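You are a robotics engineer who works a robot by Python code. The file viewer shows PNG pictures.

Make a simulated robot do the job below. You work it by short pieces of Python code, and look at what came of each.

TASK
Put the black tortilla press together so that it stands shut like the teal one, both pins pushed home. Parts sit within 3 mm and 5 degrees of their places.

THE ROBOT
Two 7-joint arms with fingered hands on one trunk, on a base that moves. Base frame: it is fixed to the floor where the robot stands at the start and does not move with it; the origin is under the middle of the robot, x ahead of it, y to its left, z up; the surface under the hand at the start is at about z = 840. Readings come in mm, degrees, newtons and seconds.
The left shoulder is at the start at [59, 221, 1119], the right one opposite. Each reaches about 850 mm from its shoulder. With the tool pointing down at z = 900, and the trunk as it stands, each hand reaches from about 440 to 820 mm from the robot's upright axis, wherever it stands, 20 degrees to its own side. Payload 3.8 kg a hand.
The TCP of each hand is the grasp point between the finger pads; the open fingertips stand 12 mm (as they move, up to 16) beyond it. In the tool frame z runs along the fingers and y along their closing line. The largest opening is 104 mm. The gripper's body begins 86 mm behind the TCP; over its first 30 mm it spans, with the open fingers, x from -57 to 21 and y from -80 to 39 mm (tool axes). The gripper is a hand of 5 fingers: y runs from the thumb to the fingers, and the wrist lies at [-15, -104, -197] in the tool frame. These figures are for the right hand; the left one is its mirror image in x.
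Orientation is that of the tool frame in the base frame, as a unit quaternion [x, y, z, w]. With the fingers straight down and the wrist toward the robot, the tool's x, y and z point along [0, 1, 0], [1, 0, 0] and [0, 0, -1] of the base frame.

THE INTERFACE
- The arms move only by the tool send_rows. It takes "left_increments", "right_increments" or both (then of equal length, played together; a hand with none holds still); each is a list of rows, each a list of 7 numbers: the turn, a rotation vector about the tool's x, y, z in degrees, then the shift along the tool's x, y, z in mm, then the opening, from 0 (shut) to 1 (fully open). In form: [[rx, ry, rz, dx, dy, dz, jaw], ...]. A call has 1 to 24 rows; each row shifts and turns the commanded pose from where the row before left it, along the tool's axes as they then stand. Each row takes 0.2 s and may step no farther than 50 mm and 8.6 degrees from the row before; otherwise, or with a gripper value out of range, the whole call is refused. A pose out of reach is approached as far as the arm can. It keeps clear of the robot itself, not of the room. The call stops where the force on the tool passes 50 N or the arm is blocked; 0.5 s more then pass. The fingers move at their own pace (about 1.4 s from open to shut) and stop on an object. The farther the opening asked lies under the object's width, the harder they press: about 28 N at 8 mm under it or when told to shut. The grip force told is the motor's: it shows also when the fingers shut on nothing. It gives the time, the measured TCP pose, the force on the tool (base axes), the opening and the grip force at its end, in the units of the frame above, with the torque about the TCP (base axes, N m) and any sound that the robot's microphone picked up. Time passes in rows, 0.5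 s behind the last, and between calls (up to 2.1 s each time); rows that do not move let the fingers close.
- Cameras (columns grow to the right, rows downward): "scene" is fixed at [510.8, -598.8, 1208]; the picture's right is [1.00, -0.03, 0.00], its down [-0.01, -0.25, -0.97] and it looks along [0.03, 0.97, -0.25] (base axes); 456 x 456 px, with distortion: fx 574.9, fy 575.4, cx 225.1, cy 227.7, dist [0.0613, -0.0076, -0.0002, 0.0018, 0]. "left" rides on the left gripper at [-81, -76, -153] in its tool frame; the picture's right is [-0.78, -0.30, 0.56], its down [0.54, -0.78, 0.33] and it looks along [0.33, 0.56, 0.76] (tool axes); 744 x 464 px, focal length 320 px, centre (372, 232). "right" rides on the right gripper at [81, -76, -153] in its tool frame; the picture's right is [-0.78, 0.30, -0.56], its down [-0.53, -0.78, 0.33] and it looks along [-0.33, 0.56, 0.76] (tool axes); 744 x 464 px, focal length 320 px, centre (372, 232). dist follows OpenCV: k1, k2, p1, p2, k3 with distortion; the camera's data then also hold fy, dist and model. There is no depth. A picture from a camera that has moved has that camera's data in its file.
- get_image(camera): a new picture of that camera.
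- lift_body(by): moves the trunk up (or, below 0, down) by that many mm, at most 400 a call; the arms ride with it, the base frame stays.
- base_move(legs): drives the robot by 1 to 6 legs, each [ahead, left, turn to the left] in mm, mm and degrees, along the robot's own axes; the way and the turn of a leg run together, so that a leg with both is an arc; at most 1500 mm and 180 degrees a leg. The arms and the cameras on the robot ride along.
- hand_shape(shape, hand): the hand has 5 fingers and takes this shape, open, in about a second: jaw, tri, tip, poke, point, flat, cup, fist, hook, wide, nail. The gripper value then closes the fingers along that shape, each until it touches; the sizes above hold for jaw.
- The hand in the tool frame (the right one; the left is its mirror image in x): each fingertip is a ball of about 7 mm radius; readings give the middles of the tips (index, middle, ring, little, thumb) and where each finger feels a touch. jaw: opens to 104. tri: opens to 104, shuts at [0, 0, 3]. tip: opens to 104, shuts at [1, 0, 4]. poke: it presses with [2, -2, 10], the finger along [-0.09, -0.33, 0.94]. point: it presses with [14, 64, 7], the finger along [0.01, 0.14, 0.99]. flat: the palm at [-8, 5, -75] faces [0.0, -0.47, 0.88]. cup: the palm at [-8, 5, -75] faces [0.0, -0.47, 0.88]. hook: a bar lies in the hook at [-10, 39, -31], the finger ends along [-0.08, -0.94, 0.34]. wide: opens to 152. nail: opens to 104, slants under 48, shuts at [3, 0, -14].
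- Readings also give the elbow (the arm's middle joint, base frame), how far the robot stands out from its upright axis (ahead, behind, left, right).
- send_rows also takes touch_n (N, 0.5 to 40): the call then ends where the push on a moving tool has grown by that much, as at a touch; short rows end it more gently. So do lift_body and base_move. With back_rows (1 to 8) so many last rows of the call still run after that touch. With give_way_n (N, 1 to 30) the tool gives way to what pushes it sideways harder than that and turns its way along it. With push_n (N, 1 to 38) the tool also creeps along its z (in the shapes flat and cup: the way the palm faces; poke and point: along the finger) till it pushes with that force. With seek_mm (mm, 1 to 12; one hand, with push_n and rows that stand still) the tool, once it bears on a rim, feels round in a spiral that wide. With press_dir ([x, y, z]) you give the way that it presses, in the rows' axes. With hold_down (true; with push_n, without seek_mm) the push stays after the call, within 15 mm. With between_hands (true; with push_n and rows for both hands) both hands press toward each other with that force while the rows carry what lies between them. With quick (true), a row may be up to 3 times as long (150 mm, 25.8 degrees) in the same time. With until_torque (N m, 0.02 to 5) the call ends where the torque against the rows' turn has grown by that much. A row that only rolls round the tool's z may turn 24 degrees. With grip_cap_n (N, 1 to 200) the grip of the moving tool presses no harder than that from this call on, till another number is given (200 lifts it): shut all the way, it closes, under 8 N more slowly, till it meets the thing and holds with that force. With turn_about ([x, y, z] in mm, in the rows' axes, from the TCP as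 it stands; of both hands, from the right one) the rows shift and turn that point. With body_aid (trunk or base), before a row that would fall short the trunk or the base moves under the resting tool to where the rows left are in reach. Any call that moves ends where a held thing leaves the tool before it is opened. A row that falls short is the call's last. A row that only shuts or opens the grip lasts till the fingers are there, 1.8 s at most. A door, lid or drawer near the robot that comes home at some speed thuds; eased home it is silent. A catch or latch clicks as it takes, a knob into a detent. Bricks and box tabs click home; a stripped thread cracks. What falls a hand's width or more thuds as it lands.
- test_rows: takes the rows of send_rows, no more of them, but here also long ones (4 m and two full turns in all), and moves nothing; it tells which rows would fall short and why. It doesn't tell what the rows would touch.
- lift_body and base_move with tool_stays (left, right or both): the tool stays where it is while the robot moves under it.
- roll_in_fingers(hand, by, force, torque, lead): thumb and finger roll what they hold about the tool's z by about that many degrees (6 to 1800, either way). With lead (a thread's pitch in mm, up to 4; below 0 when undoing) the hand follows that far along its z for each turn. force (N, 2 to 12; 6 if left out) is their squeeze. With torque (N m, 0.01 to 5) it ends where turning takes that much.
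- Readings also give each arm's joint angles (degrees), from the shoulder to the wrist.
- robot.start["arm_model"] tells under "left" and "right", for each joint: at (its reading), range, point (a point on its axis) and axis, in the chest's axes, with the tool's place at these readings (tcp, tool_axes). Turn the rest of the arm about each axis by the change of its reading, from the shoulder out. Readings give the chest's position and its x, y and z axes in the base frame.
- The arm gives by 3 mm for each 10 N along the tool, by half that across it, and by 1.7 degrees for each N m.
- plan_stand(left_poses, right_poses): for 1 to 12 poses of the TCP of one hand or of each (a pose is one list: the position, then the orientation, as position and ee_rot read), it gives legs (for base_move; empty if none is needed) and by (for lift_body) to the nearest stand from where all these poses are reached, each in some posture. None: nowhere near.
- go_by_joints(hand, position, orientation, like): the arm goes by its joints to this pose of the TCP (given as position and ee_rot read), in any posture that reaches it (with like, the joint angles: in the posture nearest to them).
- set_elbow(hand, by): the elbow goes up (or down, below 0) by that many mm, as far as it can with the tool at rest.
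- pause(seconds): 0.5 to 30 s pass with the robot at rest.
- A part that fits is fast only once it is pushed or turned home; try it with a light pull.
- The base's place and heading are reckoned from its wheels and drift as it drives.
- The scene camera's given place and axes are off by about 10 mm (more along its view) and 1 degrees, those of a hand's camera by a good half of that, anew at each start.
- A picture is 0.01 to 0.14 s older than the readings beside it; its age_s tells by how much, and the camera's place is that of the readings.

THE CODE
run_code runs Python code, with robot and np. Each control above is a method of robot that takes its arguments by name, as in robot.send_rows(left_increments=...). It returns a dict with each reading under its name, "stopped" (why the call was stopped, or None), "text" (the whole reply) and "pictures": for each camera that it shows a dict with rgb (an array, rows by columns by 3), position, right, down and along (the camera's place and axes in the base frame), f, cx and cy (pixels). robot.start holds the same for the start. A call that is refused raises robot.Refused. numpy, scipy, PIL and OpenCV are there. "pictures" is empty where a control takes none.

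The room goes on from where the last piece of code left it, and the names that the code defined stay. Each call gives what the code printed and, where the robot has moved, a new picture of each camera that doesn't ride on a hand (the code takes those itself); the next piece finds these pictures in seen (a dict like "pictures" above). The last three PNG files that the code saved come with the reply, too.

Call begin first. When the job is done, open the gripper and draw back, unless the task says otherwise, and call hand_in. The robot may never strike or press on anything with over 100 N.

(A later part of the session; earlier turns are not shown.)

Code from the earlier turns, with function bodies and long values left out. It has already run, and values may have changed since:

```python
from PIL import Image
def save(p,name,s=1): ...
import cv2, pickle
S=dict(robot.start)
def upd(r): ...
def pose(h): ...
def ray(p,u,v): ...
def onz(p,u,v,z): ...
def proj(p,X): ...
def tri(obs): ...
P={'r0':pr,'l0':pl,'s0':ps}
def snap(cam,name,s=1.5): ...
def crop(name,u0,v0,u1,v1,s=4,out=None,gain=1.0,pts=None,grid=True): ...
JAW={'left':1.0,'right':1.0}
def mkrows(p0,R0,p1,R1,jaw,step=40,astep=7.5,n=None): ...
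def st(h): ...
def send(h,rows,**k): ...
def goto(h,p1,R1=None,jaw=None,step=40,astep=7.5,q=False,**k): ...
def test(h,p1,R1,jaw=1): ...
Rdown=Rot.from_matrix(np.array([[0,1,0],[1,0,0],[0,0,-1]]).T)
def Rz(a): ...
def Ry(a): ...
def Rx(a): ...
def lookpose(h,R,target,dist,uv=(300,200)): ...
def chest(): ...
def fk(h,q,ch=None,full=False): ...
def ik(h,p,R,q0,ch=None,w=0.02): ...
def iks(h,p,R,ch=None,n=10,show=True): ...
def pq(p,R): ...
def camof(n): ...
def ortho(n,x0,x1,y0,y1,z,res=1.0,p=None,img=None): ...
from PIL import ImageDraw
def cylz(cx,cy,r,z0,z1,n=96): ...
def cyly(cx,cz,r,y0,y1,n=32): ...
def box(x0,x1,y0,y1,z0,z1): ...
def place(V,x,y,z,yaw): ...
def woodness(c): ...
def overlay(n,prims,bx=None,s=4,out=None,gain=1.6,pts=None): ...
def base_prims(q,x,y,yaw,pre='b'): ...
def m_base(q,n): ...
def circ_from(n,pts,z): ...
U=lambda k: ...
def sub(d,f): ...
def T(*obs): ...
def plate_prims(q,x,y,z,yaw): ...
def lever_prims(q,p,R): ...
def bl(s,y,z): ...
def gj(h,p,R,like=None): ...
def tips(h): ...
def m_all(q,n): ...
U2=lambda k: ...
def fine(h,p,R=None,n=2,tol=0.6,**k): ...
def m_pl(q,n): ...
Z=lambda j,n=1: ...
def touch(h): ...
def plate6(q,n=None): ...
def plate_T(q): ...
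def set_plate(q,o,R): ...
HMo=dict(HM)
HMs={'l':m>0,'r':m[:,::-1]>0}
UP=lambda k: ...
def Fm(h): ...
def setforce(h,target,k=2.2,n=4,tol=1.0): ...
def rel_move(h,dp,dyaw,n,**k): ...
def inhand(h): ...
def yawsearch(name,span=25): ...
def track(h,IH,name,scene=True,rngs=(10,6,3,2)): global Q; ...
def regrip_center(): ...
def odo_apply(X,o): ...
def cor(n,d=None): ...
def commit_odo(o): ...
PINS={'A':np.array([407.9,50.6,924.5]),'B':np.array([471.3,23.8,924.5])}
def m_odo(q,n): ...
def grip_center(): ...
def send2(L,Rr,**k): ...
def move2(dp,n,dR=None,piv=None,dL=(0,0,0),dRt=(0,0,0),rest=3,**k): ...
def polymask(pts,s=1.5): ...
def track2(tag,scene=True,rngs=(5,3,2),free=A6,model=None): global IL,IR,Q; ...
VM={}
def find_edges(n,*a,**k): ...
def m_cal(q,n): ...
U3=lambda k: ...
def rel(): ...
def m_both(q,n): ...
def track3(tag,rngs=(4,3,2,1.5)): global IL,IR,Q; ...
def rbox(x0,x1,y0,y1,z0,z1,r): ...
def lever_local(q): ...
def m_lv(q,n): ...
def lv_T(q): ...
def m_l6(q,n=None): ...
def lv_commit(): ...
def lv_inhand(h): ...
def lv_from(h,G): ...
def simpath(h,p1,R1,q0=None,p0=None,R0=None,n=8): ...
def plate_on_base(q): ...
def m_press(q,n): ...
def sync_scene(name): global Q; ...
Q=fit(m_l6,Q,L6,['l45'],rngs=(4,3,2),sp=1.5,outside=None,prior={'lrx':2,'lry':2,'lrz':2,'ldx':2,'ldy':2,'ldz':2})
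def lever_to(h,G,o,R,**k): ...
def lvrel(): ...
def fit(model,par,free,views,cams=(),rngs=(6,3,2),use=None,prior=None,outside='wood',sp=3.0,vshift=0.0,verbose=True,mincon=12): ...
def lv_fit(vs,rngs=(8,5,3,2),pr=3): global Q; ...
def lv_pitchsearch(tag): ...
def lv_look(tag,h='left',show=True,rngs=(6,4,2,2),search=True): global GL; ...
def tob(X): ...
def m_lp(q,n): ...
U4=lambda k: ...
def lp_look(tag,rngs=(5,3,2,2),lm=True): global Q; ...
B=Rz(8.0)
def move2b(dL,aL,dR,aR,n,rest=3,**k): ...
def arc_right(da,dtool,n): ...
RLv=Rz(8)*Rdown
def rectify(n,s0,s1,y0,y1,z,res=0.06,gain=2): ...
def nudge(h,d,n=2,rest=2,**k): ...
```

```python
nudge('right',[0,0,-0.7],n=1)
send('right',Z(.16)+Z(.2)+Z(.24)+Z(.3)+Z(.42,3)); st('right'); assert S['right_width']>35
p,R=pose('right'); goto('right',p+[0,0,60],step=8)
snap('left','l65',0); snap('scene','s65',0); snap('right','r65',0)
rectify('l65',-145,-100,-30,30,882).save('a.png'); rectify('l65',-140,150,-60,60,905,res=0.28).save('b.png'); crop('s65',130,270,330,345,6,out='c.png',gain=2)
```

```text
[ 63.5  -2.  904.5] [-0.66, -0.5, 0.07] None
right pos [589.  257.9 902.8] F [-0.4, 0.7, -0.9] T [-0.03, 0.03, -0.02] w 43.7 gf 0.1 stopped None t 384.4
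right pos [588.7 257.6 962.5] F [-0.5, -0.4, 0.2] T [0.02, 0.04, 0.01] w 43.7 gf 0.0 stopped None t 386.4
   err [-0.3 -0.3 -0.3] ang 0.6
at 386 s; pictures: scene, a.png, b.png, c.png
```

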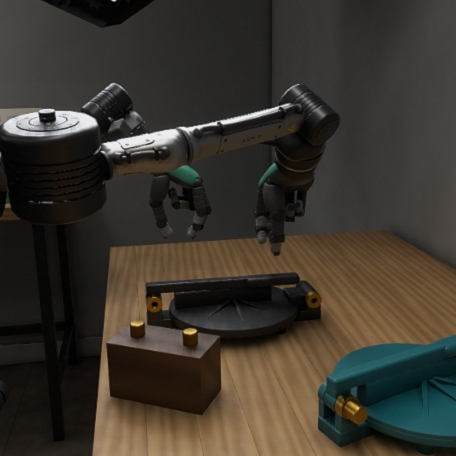

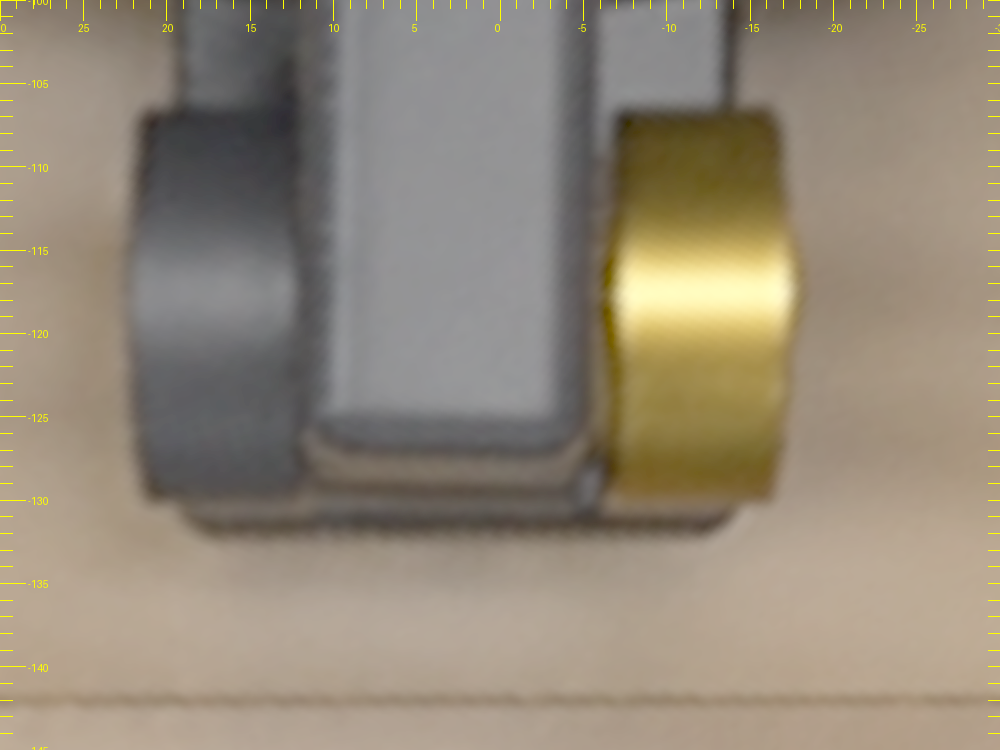

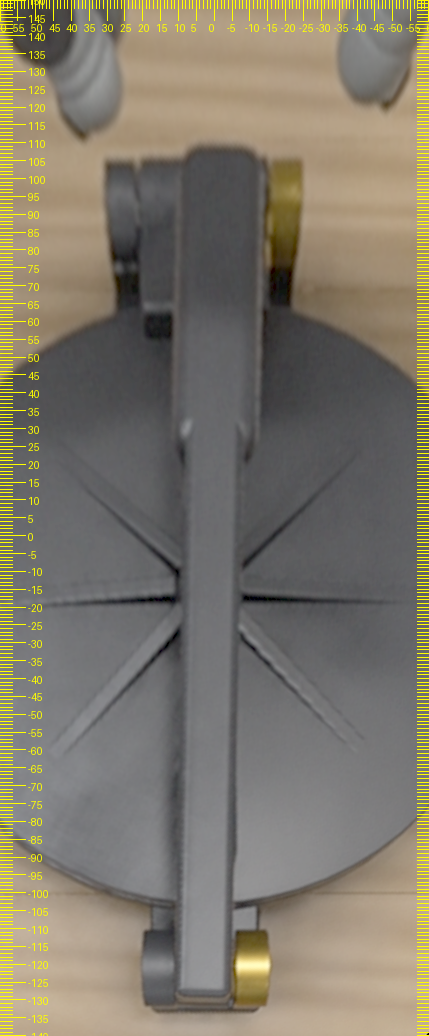

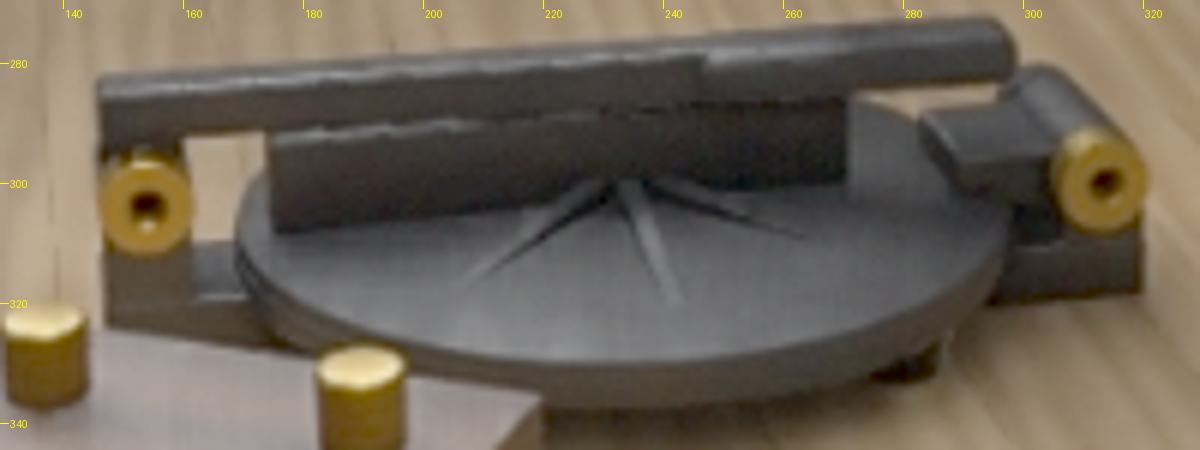

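```python
c,C=chest(); print(c,S['robot x, y, heading'],PINS)
th=50
def best(h,p,R,ch,n=6):
    o=iks(h,p,R,ch,n=n,show=False); return [(x[0].round().tolist(),round(x[1]),round(x[2][2])) for x in o[:2]]
for st_ in ([-80,40,0],[-80,-40,0],[-40,0,80],[-120,100,0]):
    ch=(np.array([24+st_[0],st_[1],1126+st_[2]]),C); print('==',st_)
    for psi in (60,90,120):
        print(' A',psi,best('right',[406,53,916],Rz(psi)*Rx(-th)*Rdown,ch)); print(' B',psi,best('right',[469,26,916],Rz(psi)*Rx(-th)*Rdown,ch))
    print(' far',best('right',bl(122,-38,872),Rz(8)*Rx(90-th)*Rdown,ch)); print(' near',best('right',bl(-122,-75,882),Rz(8)*Rx(90-th)*Rdown,ch))
```

```text
[  16.2  158.4 1124.2] [-4.6, 160.4, -0.1] {'A': array([406.2,  53. , 924.5]), 'B': array([469.6,  26.3, 924.5])}
== [-80, 40, 0]
 A 60 [([57.0, 23.0, -67.0, 126.0, 3.0, -89.0, -2.0], 18, 938), ([40.0, 14.0, -54.0, 126.0, -7.0, -88.0, -18.0], 18, 878)]
 B 60 [([74.0, 32.0, -76.0, 118.0, 15.0, -76.0, 7.0], 26, 1010), ([44.0, 17.0, -48.0, 118.0, 1.0, -80.0, -22.0], 26, 893)]
 A 90 [([48.0, 36.0, -53.0, 130.0, 30.0, -61.0, -34.0], 14, 934), ([35.0, 25.0, -40.0, 130.0, -152.0, 68.0, 132.0], 12, 881)]
 B 90 [([51.0, 37.0, -49.0, 119.0, 41.0, -55.0, -43.0], 25, 947), ([42.0, 29.0, -39.0, 119.0, -142.0, 62.0, 127.0], 22, 908)]
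 A 120 [([55.0, 45.0, -52.0, 119.0, 81.0, -49.0, -82.0], 25, 975), ([60.0, 47.0, -58.0, 119.0, -97.0, 45.0, 99.0], 25, 992)]
 B 120 [([56.0, 40.0, -47.0, 105.0, 89.0, -55.0, -95.0], 39, 969), ([64.0, 45.0, -57.0, 105.0, -85.0, 48.0, 85.0], 39, 1000)]
 far []
 near [([101.0, 29.0, -107.0, 109.0, 39.0, -36.0, 115.0], 35, 1115), ([58.0, 25.0, -62.0, 109.0, 36.0, -58.0, 78.0], 35, 943)]
== [-80, -40, 0]
 A 60 [([55.0, 6.0, -68.0, 113.0, -5.0, -91.0, -5.0], 24, 919), ([23.0, -15.0, -48.0, 113.0, 150.0, 80.0, 142.0], 8, 853)]
 B 60 [([79.0, 17.0, -81.0, 107.0, 15.0, -80.0, 11.0], 35, 1019), ([48.0, 4.0, -54.0, 107.0, -6.0, -82.0, -18.0], 27, 900)]
 A 90 [([57.0, 23.0, -64.0, 121.0, 23.0, -65.0, -25.0], 23, 940), ([45.0, 16.0, -54.0, 121.0, -161.0, 69.0, 143.0], 3, 896)]
 B 90 [([58.0, 25.0, -58.0, 112.0, 32.0, -58.0, -35.0], 32, 948), ([50.0, 19.0, -50.0, 112.0, -151.0, 63.0, 136.0], 13, 914)]
 A 120 [([64.0, 33.0, -63.0, 114.0, 70.0, -47.0, -70.0], 30, 976), ([66.0, 34.0, -65.0, 114.0, -109.0, 45.0, 111.0], 30, 985)]
 B 120 [([64.0, 31.0, -57.0, 101.0, 81.0, -50.0, -85.0], 43, 976), ([74.0, 35.0, -70.0, 101.0, -92.0, 41.0, 96.0], 43, 1018)]
 far []
 near [([97.0, 14.0, -103.0, 98.0, 40.0, -41.0, 116.0], 37, 1099), ([61.0, 11.0, -67.0, 98.0, 30.0, -59.0, 82.0], 34, 946)]
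== [-40, 0, 80]
 A 60 [([23.0, 8.0, -59.0, 121.0, -26.0, -78.0, -18.0], 23, 918), ([3.0, -7.0, -47.0, 121.0, 144.0, 66.0, 141.0], 16, 912)]
 B 60 [([36.0, 16.0, -58.0, 115.0, -13.0, -75.0, -13.0], 29, 947), ([12.0, -7.0, -38.0, 115.0, 155.0, 65.0, 137.0], 9, 912)]
 A 90 [([35.0, 30.0, -59.0, 127.0, 11.0, -57.0, -32.0], 17, 965)]
 B 90 [([42.0, 34.0, -57.0, 119.0, 23.0, -50.0, -37.0], 25, 991), ([24.0, 19.0, -38.0, 119.0, -158.0, 58.0, 121.0], 6, 931)]
 A 120 [([47.0, 41.0, -60.0, 120.0, 65.0, -41.0, -77.0], 24, 1019), ([44.0, 40.0, -57.0, 120.0, -116.0, 44.0, 101.0], 24, 1008)]
 B 120 [([48.0, 39.0, -54.0, 108.0, 79.0, -45.0, -93.0], 36, 1020), ([52.0, 40.0, -58.0, 108.0, -100.0, 42.0, 88.0], 36, 1032)]
 far []
 near [([69.0, 24.0, -89.0, 105.0, 22.0, -46.0, 105.0], 39, 1057), ([36.0, 13.0, -56.0, 105.0, 18.0, -57.0, 69.0], 36, 947)]
== [-120, 100, 0]
 A 60 [([60.0, 36.0, -64.0, 126.0, 12.0, -78.0, -2.0], 18, 968), ([37.0, 21.0, -43.0, 126.0, 1.0, -81.0, -25.0], 18, 879)]
 B 60 [([69.0, 40.0, -68.0, 116.0, 19.0, -67.0, -3.0], 28, 1003), ([42.0, 22.0, -38.0, 116.0, 9.0, -74.0, -30.0], 28, 895)]
 A 90 [([48.0, 46.0, -47.0, 126.0, 44.0, -53.0, -43.0], 18, 959), ([50.0, 47.0, -49.0, 126.0, -136.0, 52.0, 139.0], 18, 967)]
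 B 90 [([52.0, 43.0, -45.0, 113.0, 54.0, -50.0, -55.0], 31, 964), ([59.0, 48.0, -54.0, 113.0, -124.0, 45.0, 130.0], 31, 993)]
 A 120 [([53.0, 49.0, -46.0, 112.0, 94.0, -53.0, -96.0], 32, 982), ([69.0, 55.0, -65.0, 112.0, -76.0, 42.0, 81.0], 32, 1034)]
 B 120 [([58.0, 43.0, -45.0, 96.0, 99.0, -59.0, -107.0], 48, 983), ([75.0, 51.0, -68.0, 96.0, -65.0, 47.0, 68.0], 48, 1041)]
 far []
 near [([101.0, 37.0, -107.0, 106.0, 50.0, -28.0, 100.0], 38, 1116), ([56.0, 31.0, -55.0, 106.0, 46.0, -55.0, 66.0], 38, 947)]
at 386 s; pictures: none, as the robot has not moved
```

```python
goto('left',[500,440,1040],RLv,jaw=0.4,q=True)
goto('right',[500,120,1040],Rz(98)*Rdown,q=True); st('right')
r=upd(robot.base_move(legs=[[-75,-130,0]])); print(r['stopped'],S['robot x, y, heading']); st('right'); st('left')
upd(robot.hand_shape(shape='tip',hand='right')); JAW['right']=1.0; send('right',Z(.7)+Z(.5)+Z(.4,2))
th=50; psi=112; Rk=Rz(psi)*Rx(-th)*Rdown
q=simpath('right',[400,45,990],Rk,n=4)
goto('right',[400,45,990],Rk,astep=5); print(S['right_joint angles'],S['right_elbow'])
snap('right','r70'); snap('scene','s70',2.5)
```

```text
right pos [ 499.5  120.5 1039.7] F [-0.4, 0.4, 0.6] T [0.02, 0.04, -0.01] w 43.7 gf 0.0 stopped None t 389.8
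None [-82.2, 27.6, 0.3]
right pos [ 424.1   -8.9 1041.2] F [-0.5, -0.4, -0.2] T [-0.01, -0.01, -0.02] w 43.7 gf 0.1 stopped None t 391.7
left pos [ 422.6  312.6 1040.2] F [-0.3, -1.1, -0.1] T [0.02, -0.01, -0.02] w 41.2 gf 0.0 stopped None t 391.7
   [ 95.  39. -66.  98. 107. -75. -46.] e 0.0 m 40 [ 226. -352. 1106.]
   [ 89.  43. -63. 109.  97. -67. -50.] e 0.0 m 35 [ 212. -368. 1081.]
   [ 81.  46. -60. 118.  87. -59. -53.] e 0.0 m 26 [ 196. -381. 1055.]
   [ 72.  48. -58. 125.  76. -50. -58.] e 0.0 m 19 [ 178. -390. 1028.]
right pos [400.4  46.2 991.3] F [0.8, -0.6, 0.1] T [0.01, 0.0, 0.0] w 42.5 gf 0.0 stopped None t 398.1
   err [0.4 1.2 1.3] ang 0.3
[89.2, 52.5, -75.9, 125.5, 80.1, -39.2, -54.5] [180.9, -407.4, 1084.4]
at 398 s; pictures: scene, r70.png, s70.png
```

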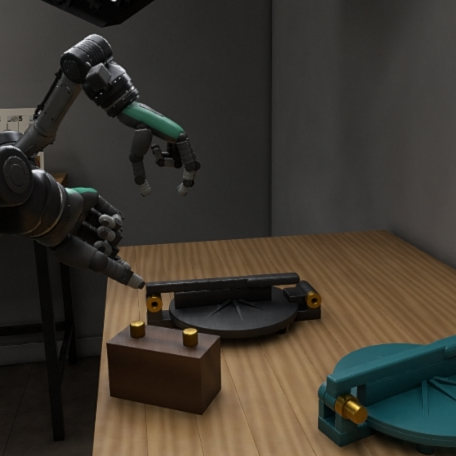

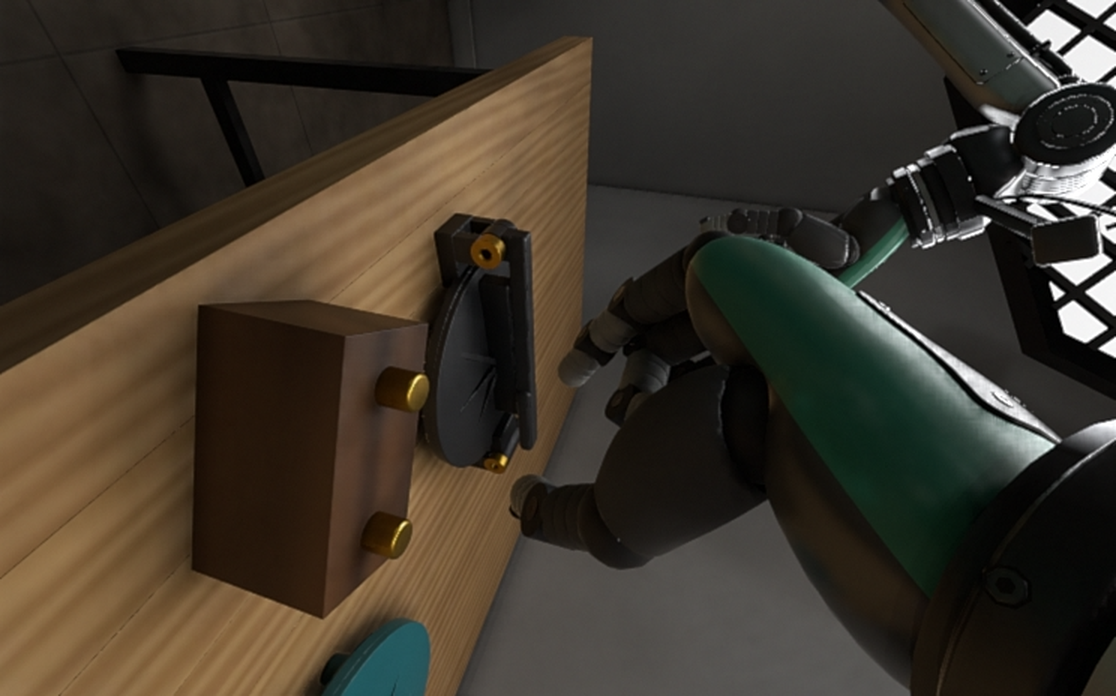

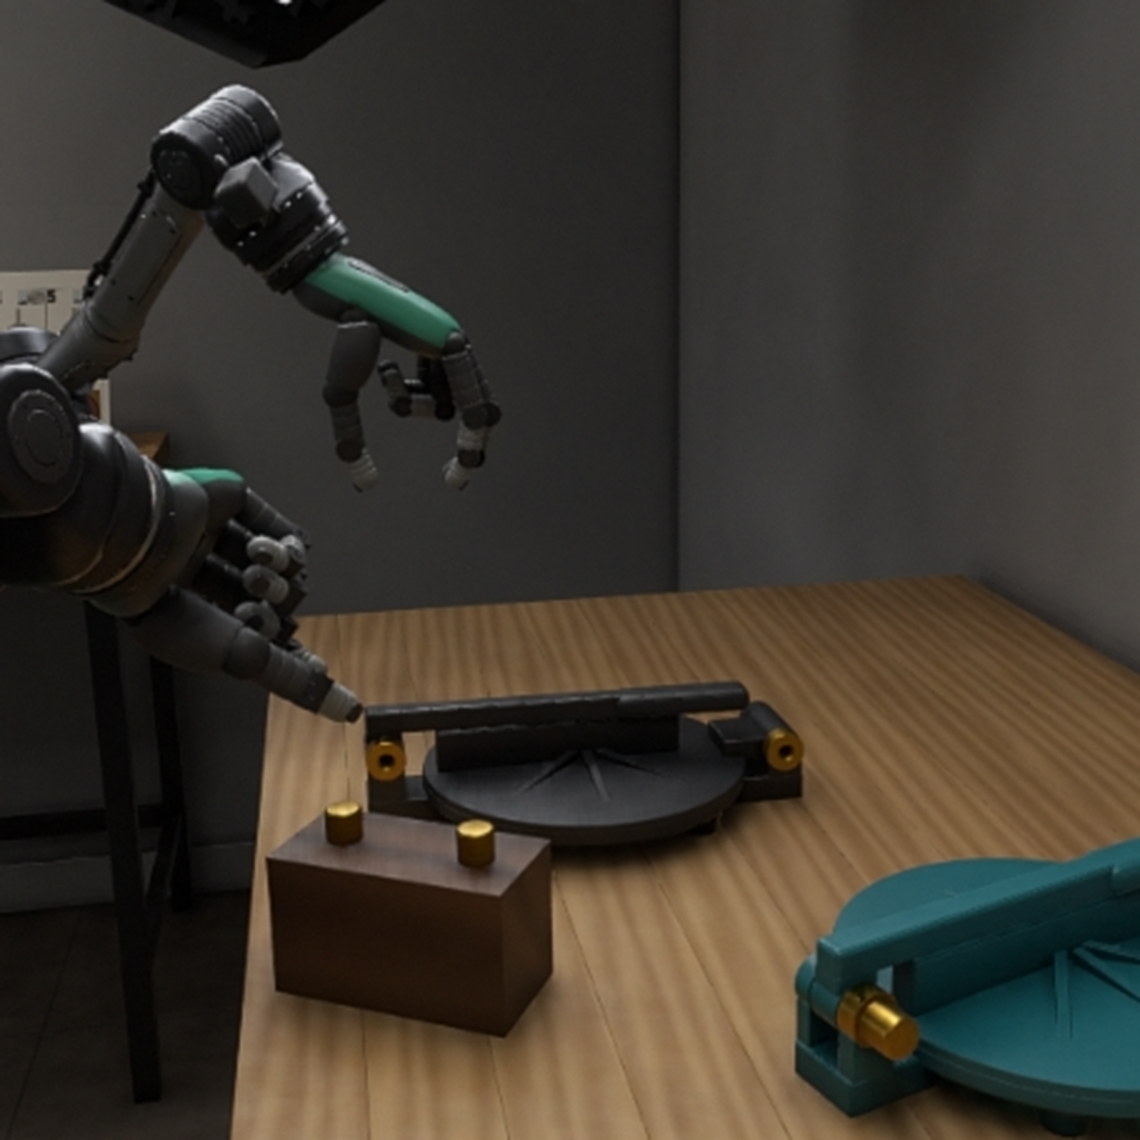

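```python
def head(x,y,q): return np.vstack([cylz(x,y,q['hr'],q['hz0'],q['hz1']-1.5,32),cylz(x,y,q['hr']-1.5,q['hz1']-.01,q['hz1'],32)])
def m_blk(q,n):
    d={'hA':head(q['Ax'],q['Ay'],q),'hB':head(q['Bx'],q['By'],q)}
    mx,my=(q['Ax']+q['Bx'])/2,(q['Ay']+q['By'])/2; a=np.degrees(np.arctan2(q['By']-q['Ay'],q['Bx']-q['Ax']))
    blk=place(box(-q['kl'],q['kl'],-q['kw'],q['kw'],840,q['hz0']),mx,my,0,a)
    if n in NEWV:
        f=lambda V:odo_apply(V,[q['ox'],q['oy'],0])+[0,0,q['oz']]; d={k:f(V) for k,V in d.items()}; blk=f(blk)
    return d,blk
NEWV=['r70']
Q.update(hr=8,hz0=908,hz1=924.5,Ax=407.9,Ay=50.6,Bx=471.3,By=23.8,kl=55,kw=25,ox=0,oy=0,oz=0)
for n in('r10','r11','r70'): VM[n]=HMo['r']
Q=fit(lambda q,n:m_blk(q,n)[0],Q,['ox','oy'],['r70'],rngs=(8,4,2),outside=None,sp=1.5)
Q=fit(lambda q,n:m_blk(q,n)[0],Q,['Ax','Ay','Bx','By','hr','hz0','hz1','ox','oy'],['r7','r8','r9','r12','r70'],rngs=(3,2,1.5),outside=None,sp=1.5,vshift=0.15)
d,blk=m_blk(Q,'r70'); d['blk']=blk; overlay('r70',d,out='a.png',s=4,gain=2)
d,blk=m_blk(Q,'r7'); d['blk']=blk; overlay('r7',d,out='b.png',s=4,gain=2)
```

```text
{'r70': (100, 0.42)} {'ox': 0.93, 'oy': 2.69} 
{'r7': (79, 0.29), 'r8': (70, 0.36), 'r9': (73, 0.4), 'r12': (76, 0.23), 'r70': (136, 0.42)} {'Ax': 407.27, 'Ay': 49.49, 'Bx': 470.8, 'By': 22.38, 'hr': 8.42, 'hz0': 911.07, 'hz1': 927.34, 'ox': -2.62, 'oy': 0.61} {'r7': [0.6, -0.7], 'r8': [-0.1, 1.1], 'r9': [-0.0, -0.3], 'r12': [-1.3, -0.1], 'r70': [-0.0, -0.0]}
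at 398 s; pictures: a.png, b.png
```

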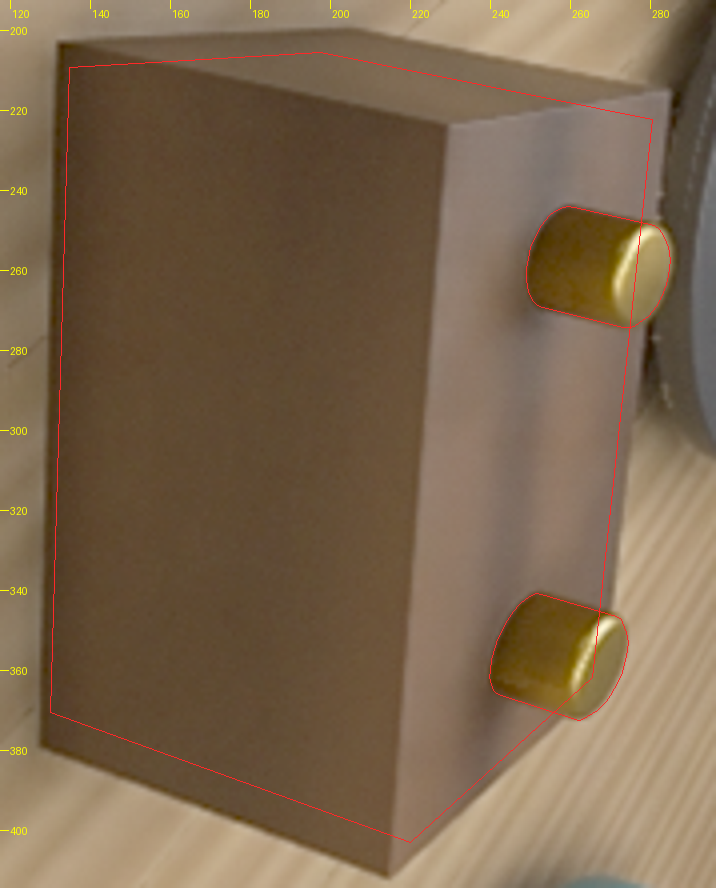

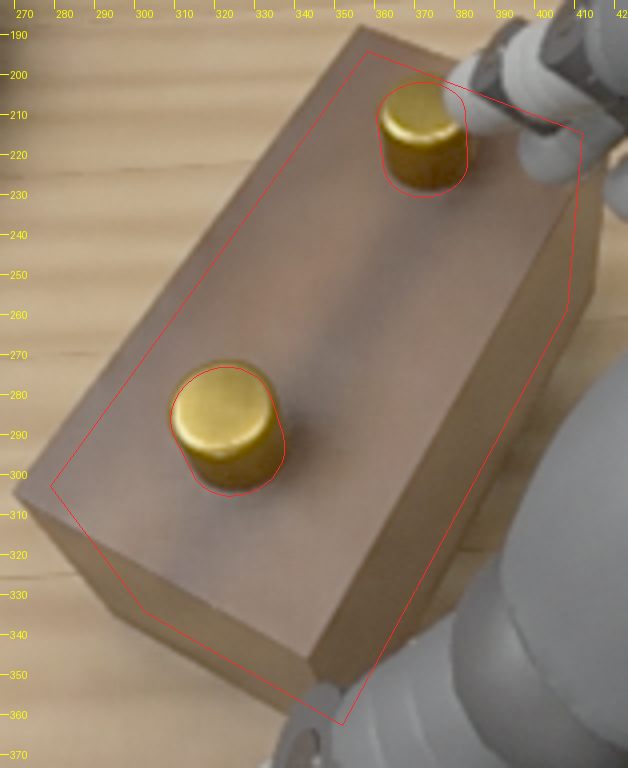

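```python
Q.update(kl=58.5,kw=27)
goto('right',[420,20,965],Rk,step=15); snap('right','r71',0)
pA=np.array([Q['Ax']+Q['ox'],Q['Ay']+Q['oy'],919.])
goto('right',pA-Rk.apply([0.5,0,3.3])+[0,0,26],Rk,step=10,touch_n=3); fine('right',pA-Rk.apply([0.5,0,3.3])+[0,0,24],Rk,n=1); snap('right','r72',0); snap('scene','s72',0)
NEWV+=['r71','r72']; VM['r71']=VM['r72']=HMs['r']|polymask([(550,330),(640,330),(640,420),(550,420)])
def m_blk2(q,n):
    d,blk=m_blk(q,n); return d
Q=fit(m_blk2,Q,['ox','oy','oz'],['r70','r71','r72'],rngs=(4,3,2),outside=None,sp=1.5,vshift=0.15)
pA=np.array([Q['Ax']+Q['ox'],Q['Ay']+Q['oy'],919.+Q['oz']]); print(pA,tips('right')[[0,4]])
d,blk=m_blk(Q,'r72'); d['blk']=blk; overlay('r72',d,bx=(180,180,460,440),out='a.png',s=4,gain=2,pts=tips('right')[[0,4]])
crop('s72',80,260,200,360,8,out='b.png',gain=1.8)
```

```text
right pos [420.4  19.7 964. ] F [0.7, 0.3, 0.2] T [-0.01, 0.03, -0.01] w 42.5 gf 0.1 stopped None t 399.1
   err [ 0.4 -0.3 -1. ] ang 0.3
right pos [402.   49.4 947.4] F [-0.4, -0.1, -0.7] T [0.0, -0.01, -0.01] w 42.5 gf 0.0 stopped None t 400.9
   err [-0.6  0.1 -0.1] ang 0.2
right pos [404.5  50.3 945.9] F [0.3, 0.0, -0.4] T [0.01, -0.03, -0.02] w 42.5 gf 0.1 stopped None t 401.7
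   err [1.9 1.  0.4] ang 0.19
{'r70': (137, 0.39), 'r71': (128, 0.24), 'r72': (131, 0.37)} {'ox': -2.32, 'oy': 0.15, 'oz': -0.74} {'r70': [1.2, -0.4], 'r71': [-0.5, -0.0], 'r72': [-0.0, 1.0]}
[405.   49.6 918.3] [[396.4  77.2 943.6]
 [417.4  25.4 943.7]]
at 402 s; pictures: scene, a.png, b.png
```

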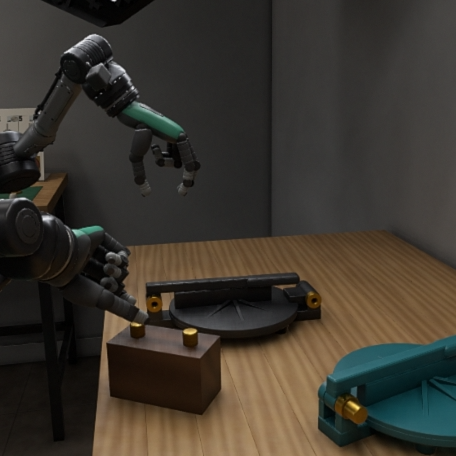

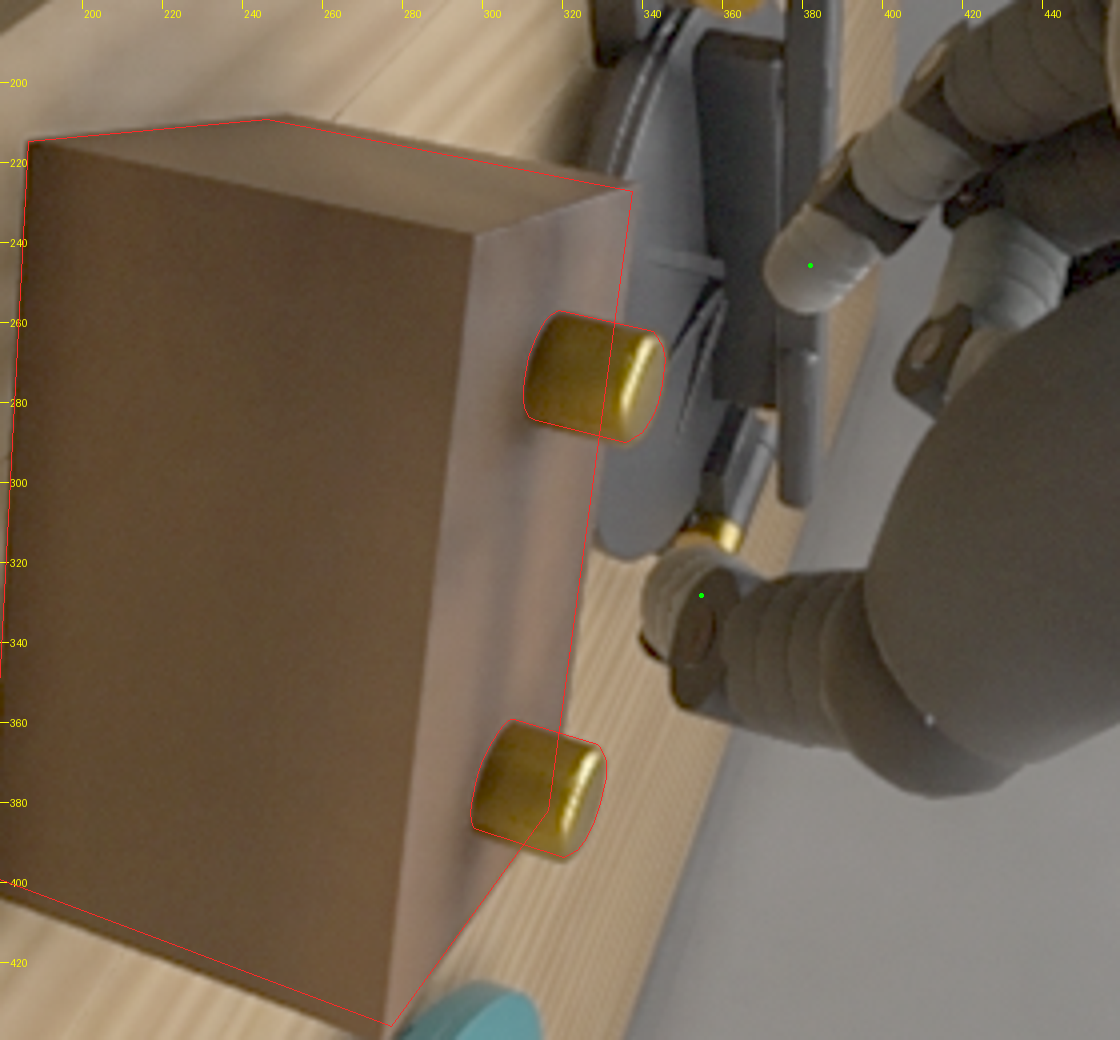

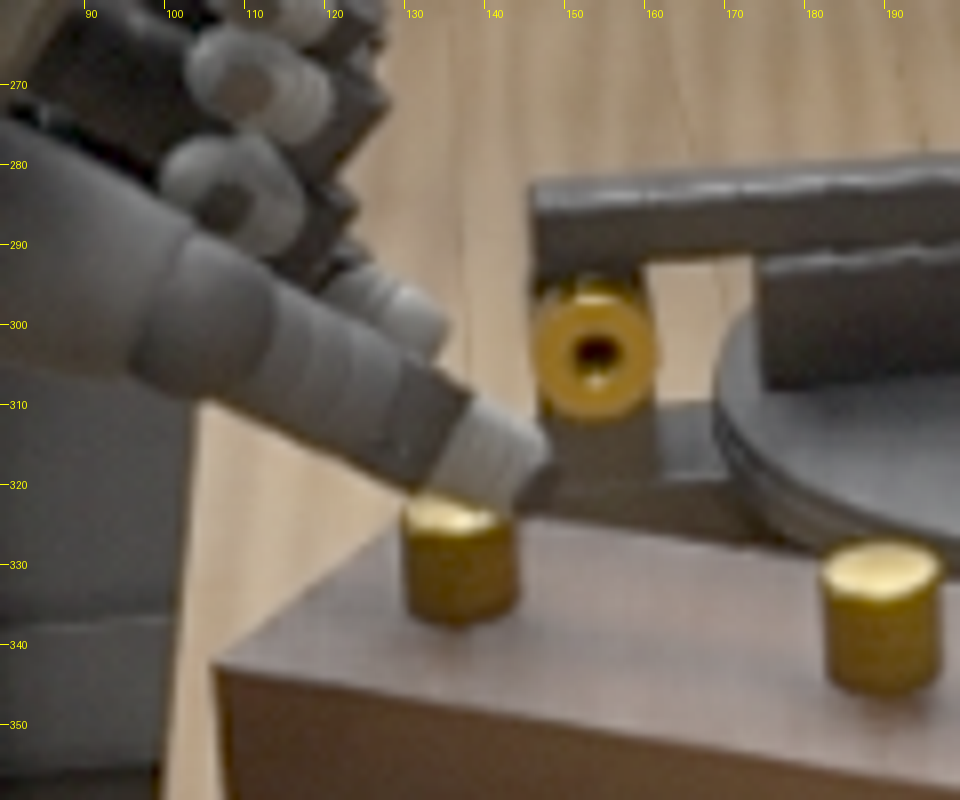

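```python
tgt=pA+[0.5,0.2,1.0]-Rk.apply([0.5,-0.5,3.3])
goto('right',tgt,Rk,jaw=0.3,step=3,touch_n=2); fine('right',tgt,Rk,n=1,touch_n=2)
send('right',Z(.24,3)); print(tips('right')[[0,4]],tips('right')[[0,4]].mean(0),S['right_width']); touch('right')
snap('right','r73',0); snap('scene','s73',0)
d,blk=m_blk(Q,'r72'); overlay('r73',d,bx=(310,230,430,350),out='a.png',s=8,gain=2,pts=tips('right')[[0,4]])
crop('s73',105,300,165,355,16,out='b.png',gain=1.8)
```

```text
right pos [401.8  48.6 921.3] F [-0.7, -0.4, 1.3] T [0.02, -0.01, -0.02] w 31.6 gf 0.1 stopped None t 403.9
   err [-1.4 -0.9 -0.5] ang 0.4
right pos [404.1  48.5 921.6] F [0.0, 0.3, 0.2] T [0.01, 0.0, 0.01] w 31.6 gf 0.0 stopped None t 404.5
   err [ 0.9 -1.  -0.2] ang 0.42
[[399.2  68.5 918.5]
 [414.1  30.3 919.3]] [406.6  49.4 918.9] 23.7
right tips [[0.7, 20.4, 4.3], [-8.8, -4.7, -47.1], [-24.7, -6.5, -55.7], [-36.9, -7.6, -61.7], [0.4, -20.6, 3.5]] touch [[9.2, 13.3, 4.0], [-8.7, 12.3, 3.7], None, None, [1.2, -11.1, 2.6]]
at 406 s; pictures: scene, a.png, b.png
```

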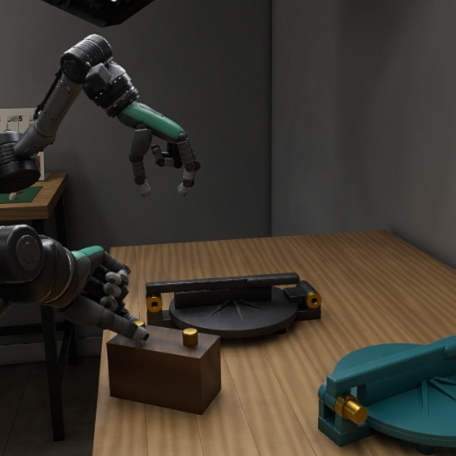

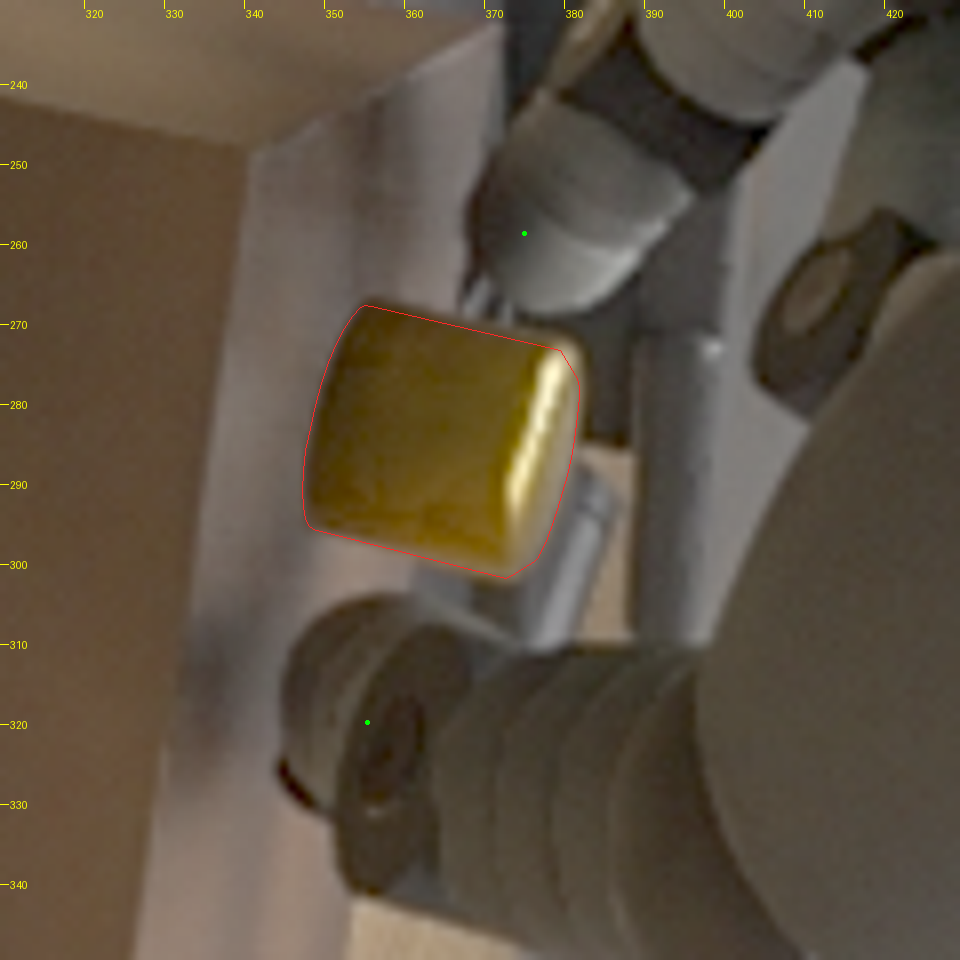

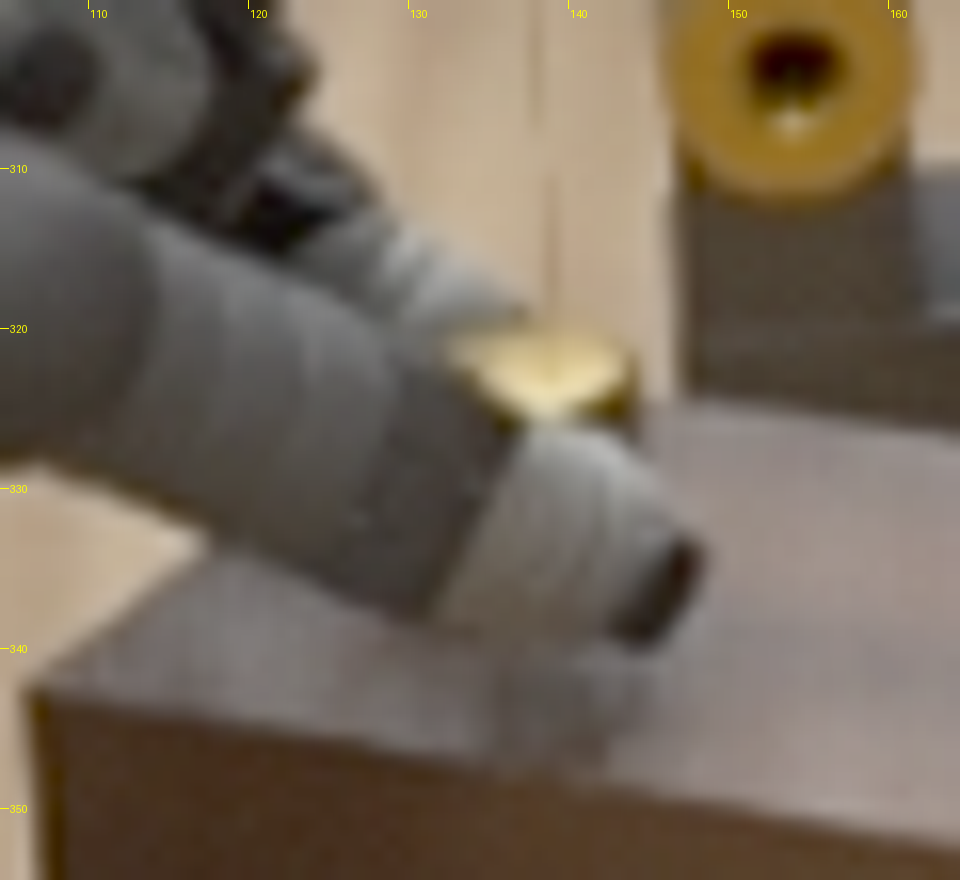

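```python
def upd(r):
    for h in('left','right'): S.pop(h+'_touch',None); S.pop(h+'_mean force',None)
    for k,v in r.items():
        if k not in('pictures','text'): S[k]=v
    return r
nudge('right',[-0.9,-0.3,0.3],n=1)
send('right',Z(.2)+Z(.16)+Z(.12)+Z(.08,3),grip_cap_n=16); st('right'); touch('right')
snap('right','r74',0)
p,R=pose('right'); goto('right',p+[0,0,12],step=2,touch_n=4); touch('right')
snap('right','r75',0); snap('scene','s75',0)
crop('r74',310,230,430,350,6,out='a.png',gain=2); crop('r75',290,230,430,350,6,out='b.png',gain=2); crop('s75',105,280,165,355,12,out='c.png',gain=1.8)
```

```text
[-152.2 -182.8  922.5] [0.21, -0.04, 0.36] None
right pos [401.3  49.8 922.5] F [0.2, -0.5, 0.2] T [0.02, 0.02, 0.0] w 15.8 gf 15.6 stopped None t 408.6
right tips [[0.8, 12.5, 3.1], [-8.0, -3.0, -58.2], [-24.7, -6.1, -64.4], [-36.0, -5.5, -69.4], [0.5, -13.0, 2.3]] touch [[0.1, 8.2, 4.2], None, None, None, [0.1, -8.7, 2.8]]
right pos [401.6  50.1 934.6] F [-0.6, 0.3, -0.7] T [-0.02, 0.02, -0.02] w 15.8 gf 16.1 stopped None t 410.1
   err [0.3 0.3 0.1] ang 0.0
right tips [[0.8, 12.5, 3.1], [-8.5, -2.3, -58.4], [-24.6, -3.3, -66.5], [-37.3, -5.0, -70.9], [0.5, -13.0, 2.3]] touch [[-0.1, 7.8, 5.0], None, None, None, [-0.2, -7.8, 2.9]]
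at 410 s; pictures: scene, a.png, b.png, c.png
```

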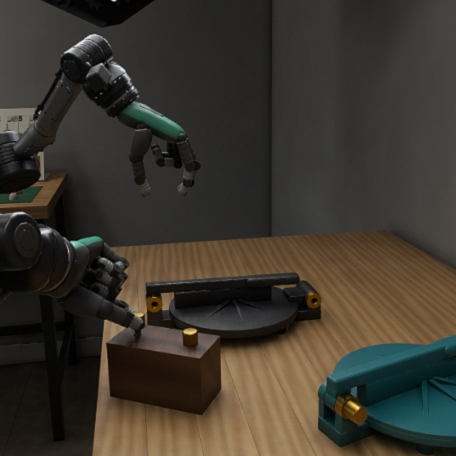

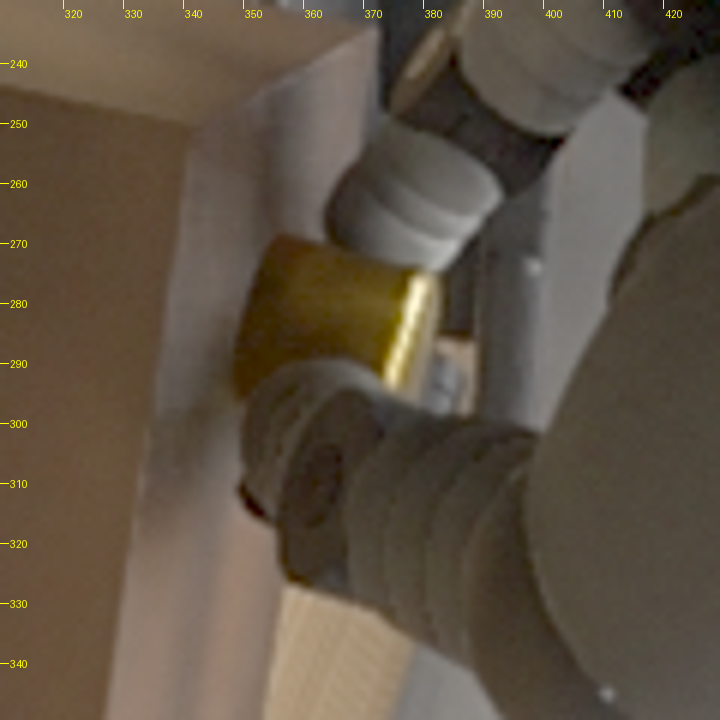

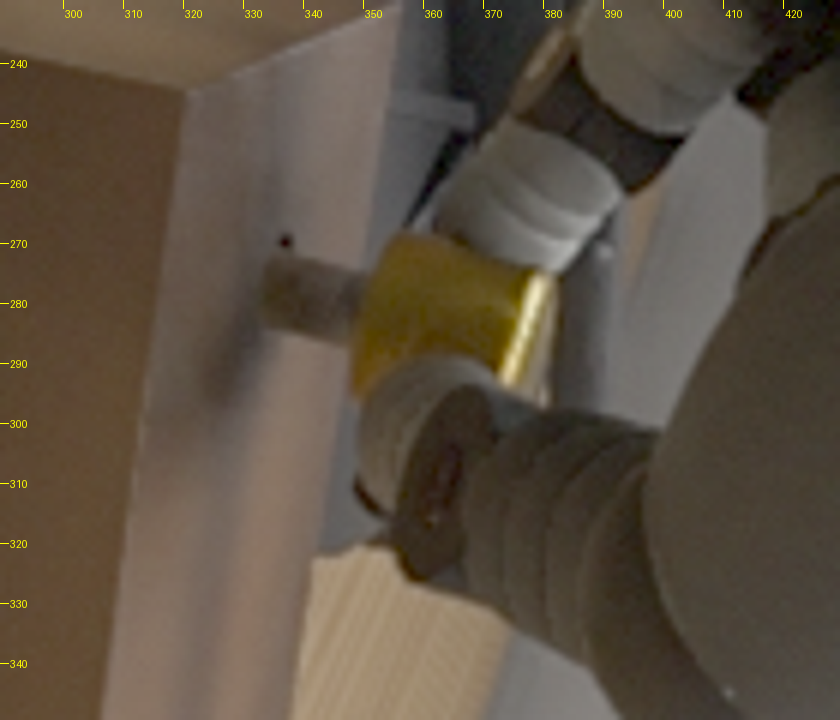

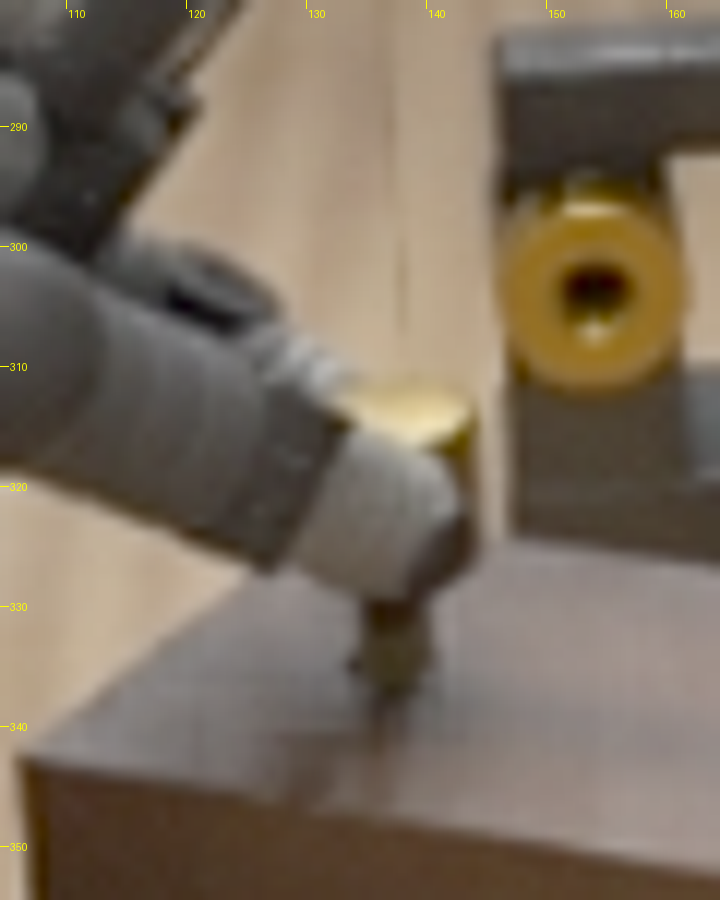

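```python
import inspect
p0,R0=pose('right'); print(p0, JAW, Fm('right'))
for i in range(4):
    p,R=pose('right')
    tgt=np.array([p0[0],p0[1],p0[2]+10*(i+1)])
    r=send('right',mkrows(p,R,tgt,Rk,JAW['right'],n=3)+Z(JAW['right'],2))
    print(pose('right')[0],S.get('right_mean force'),S['right_width'],r['stopped'])
    if r['stopped'] or np.linalg.norm(S.get('right_mean force'))>6: break
touch('right')
snap('right','r100'); snap('scene','s100',2)
```

```text
[401.6  50.1 934.6] {'left': 0.4, 'right': 0.08} [-0.   0.1 -0.3]
[401.6  48.5 944.6] [0.01, 0.74, -0.37] 15.7 None
[401.6  49.2 954.2] [0.36, 0.51, -0.52] 14.5 None
[402.4  51.1 964.7] [0.1, 0.31, -0.46] 15.0 None
[402.8  49.8 975. ] [0.07, 0.21, 0.06] 15.0 None
right tips [[0.8, 12.5, 3.1], [-8.5, -2.3, -58.4], [-24.6, -3.3, -66.5], [-37.3, -5.0, -70.9], [0.0, -12.8, 2.1]] touch [[-0.2, 8.0, 3.9], None, None, None, [0.1, -8.2, 2.6]]
at 415 s; pictures: scene, r100.png, s100.png
```

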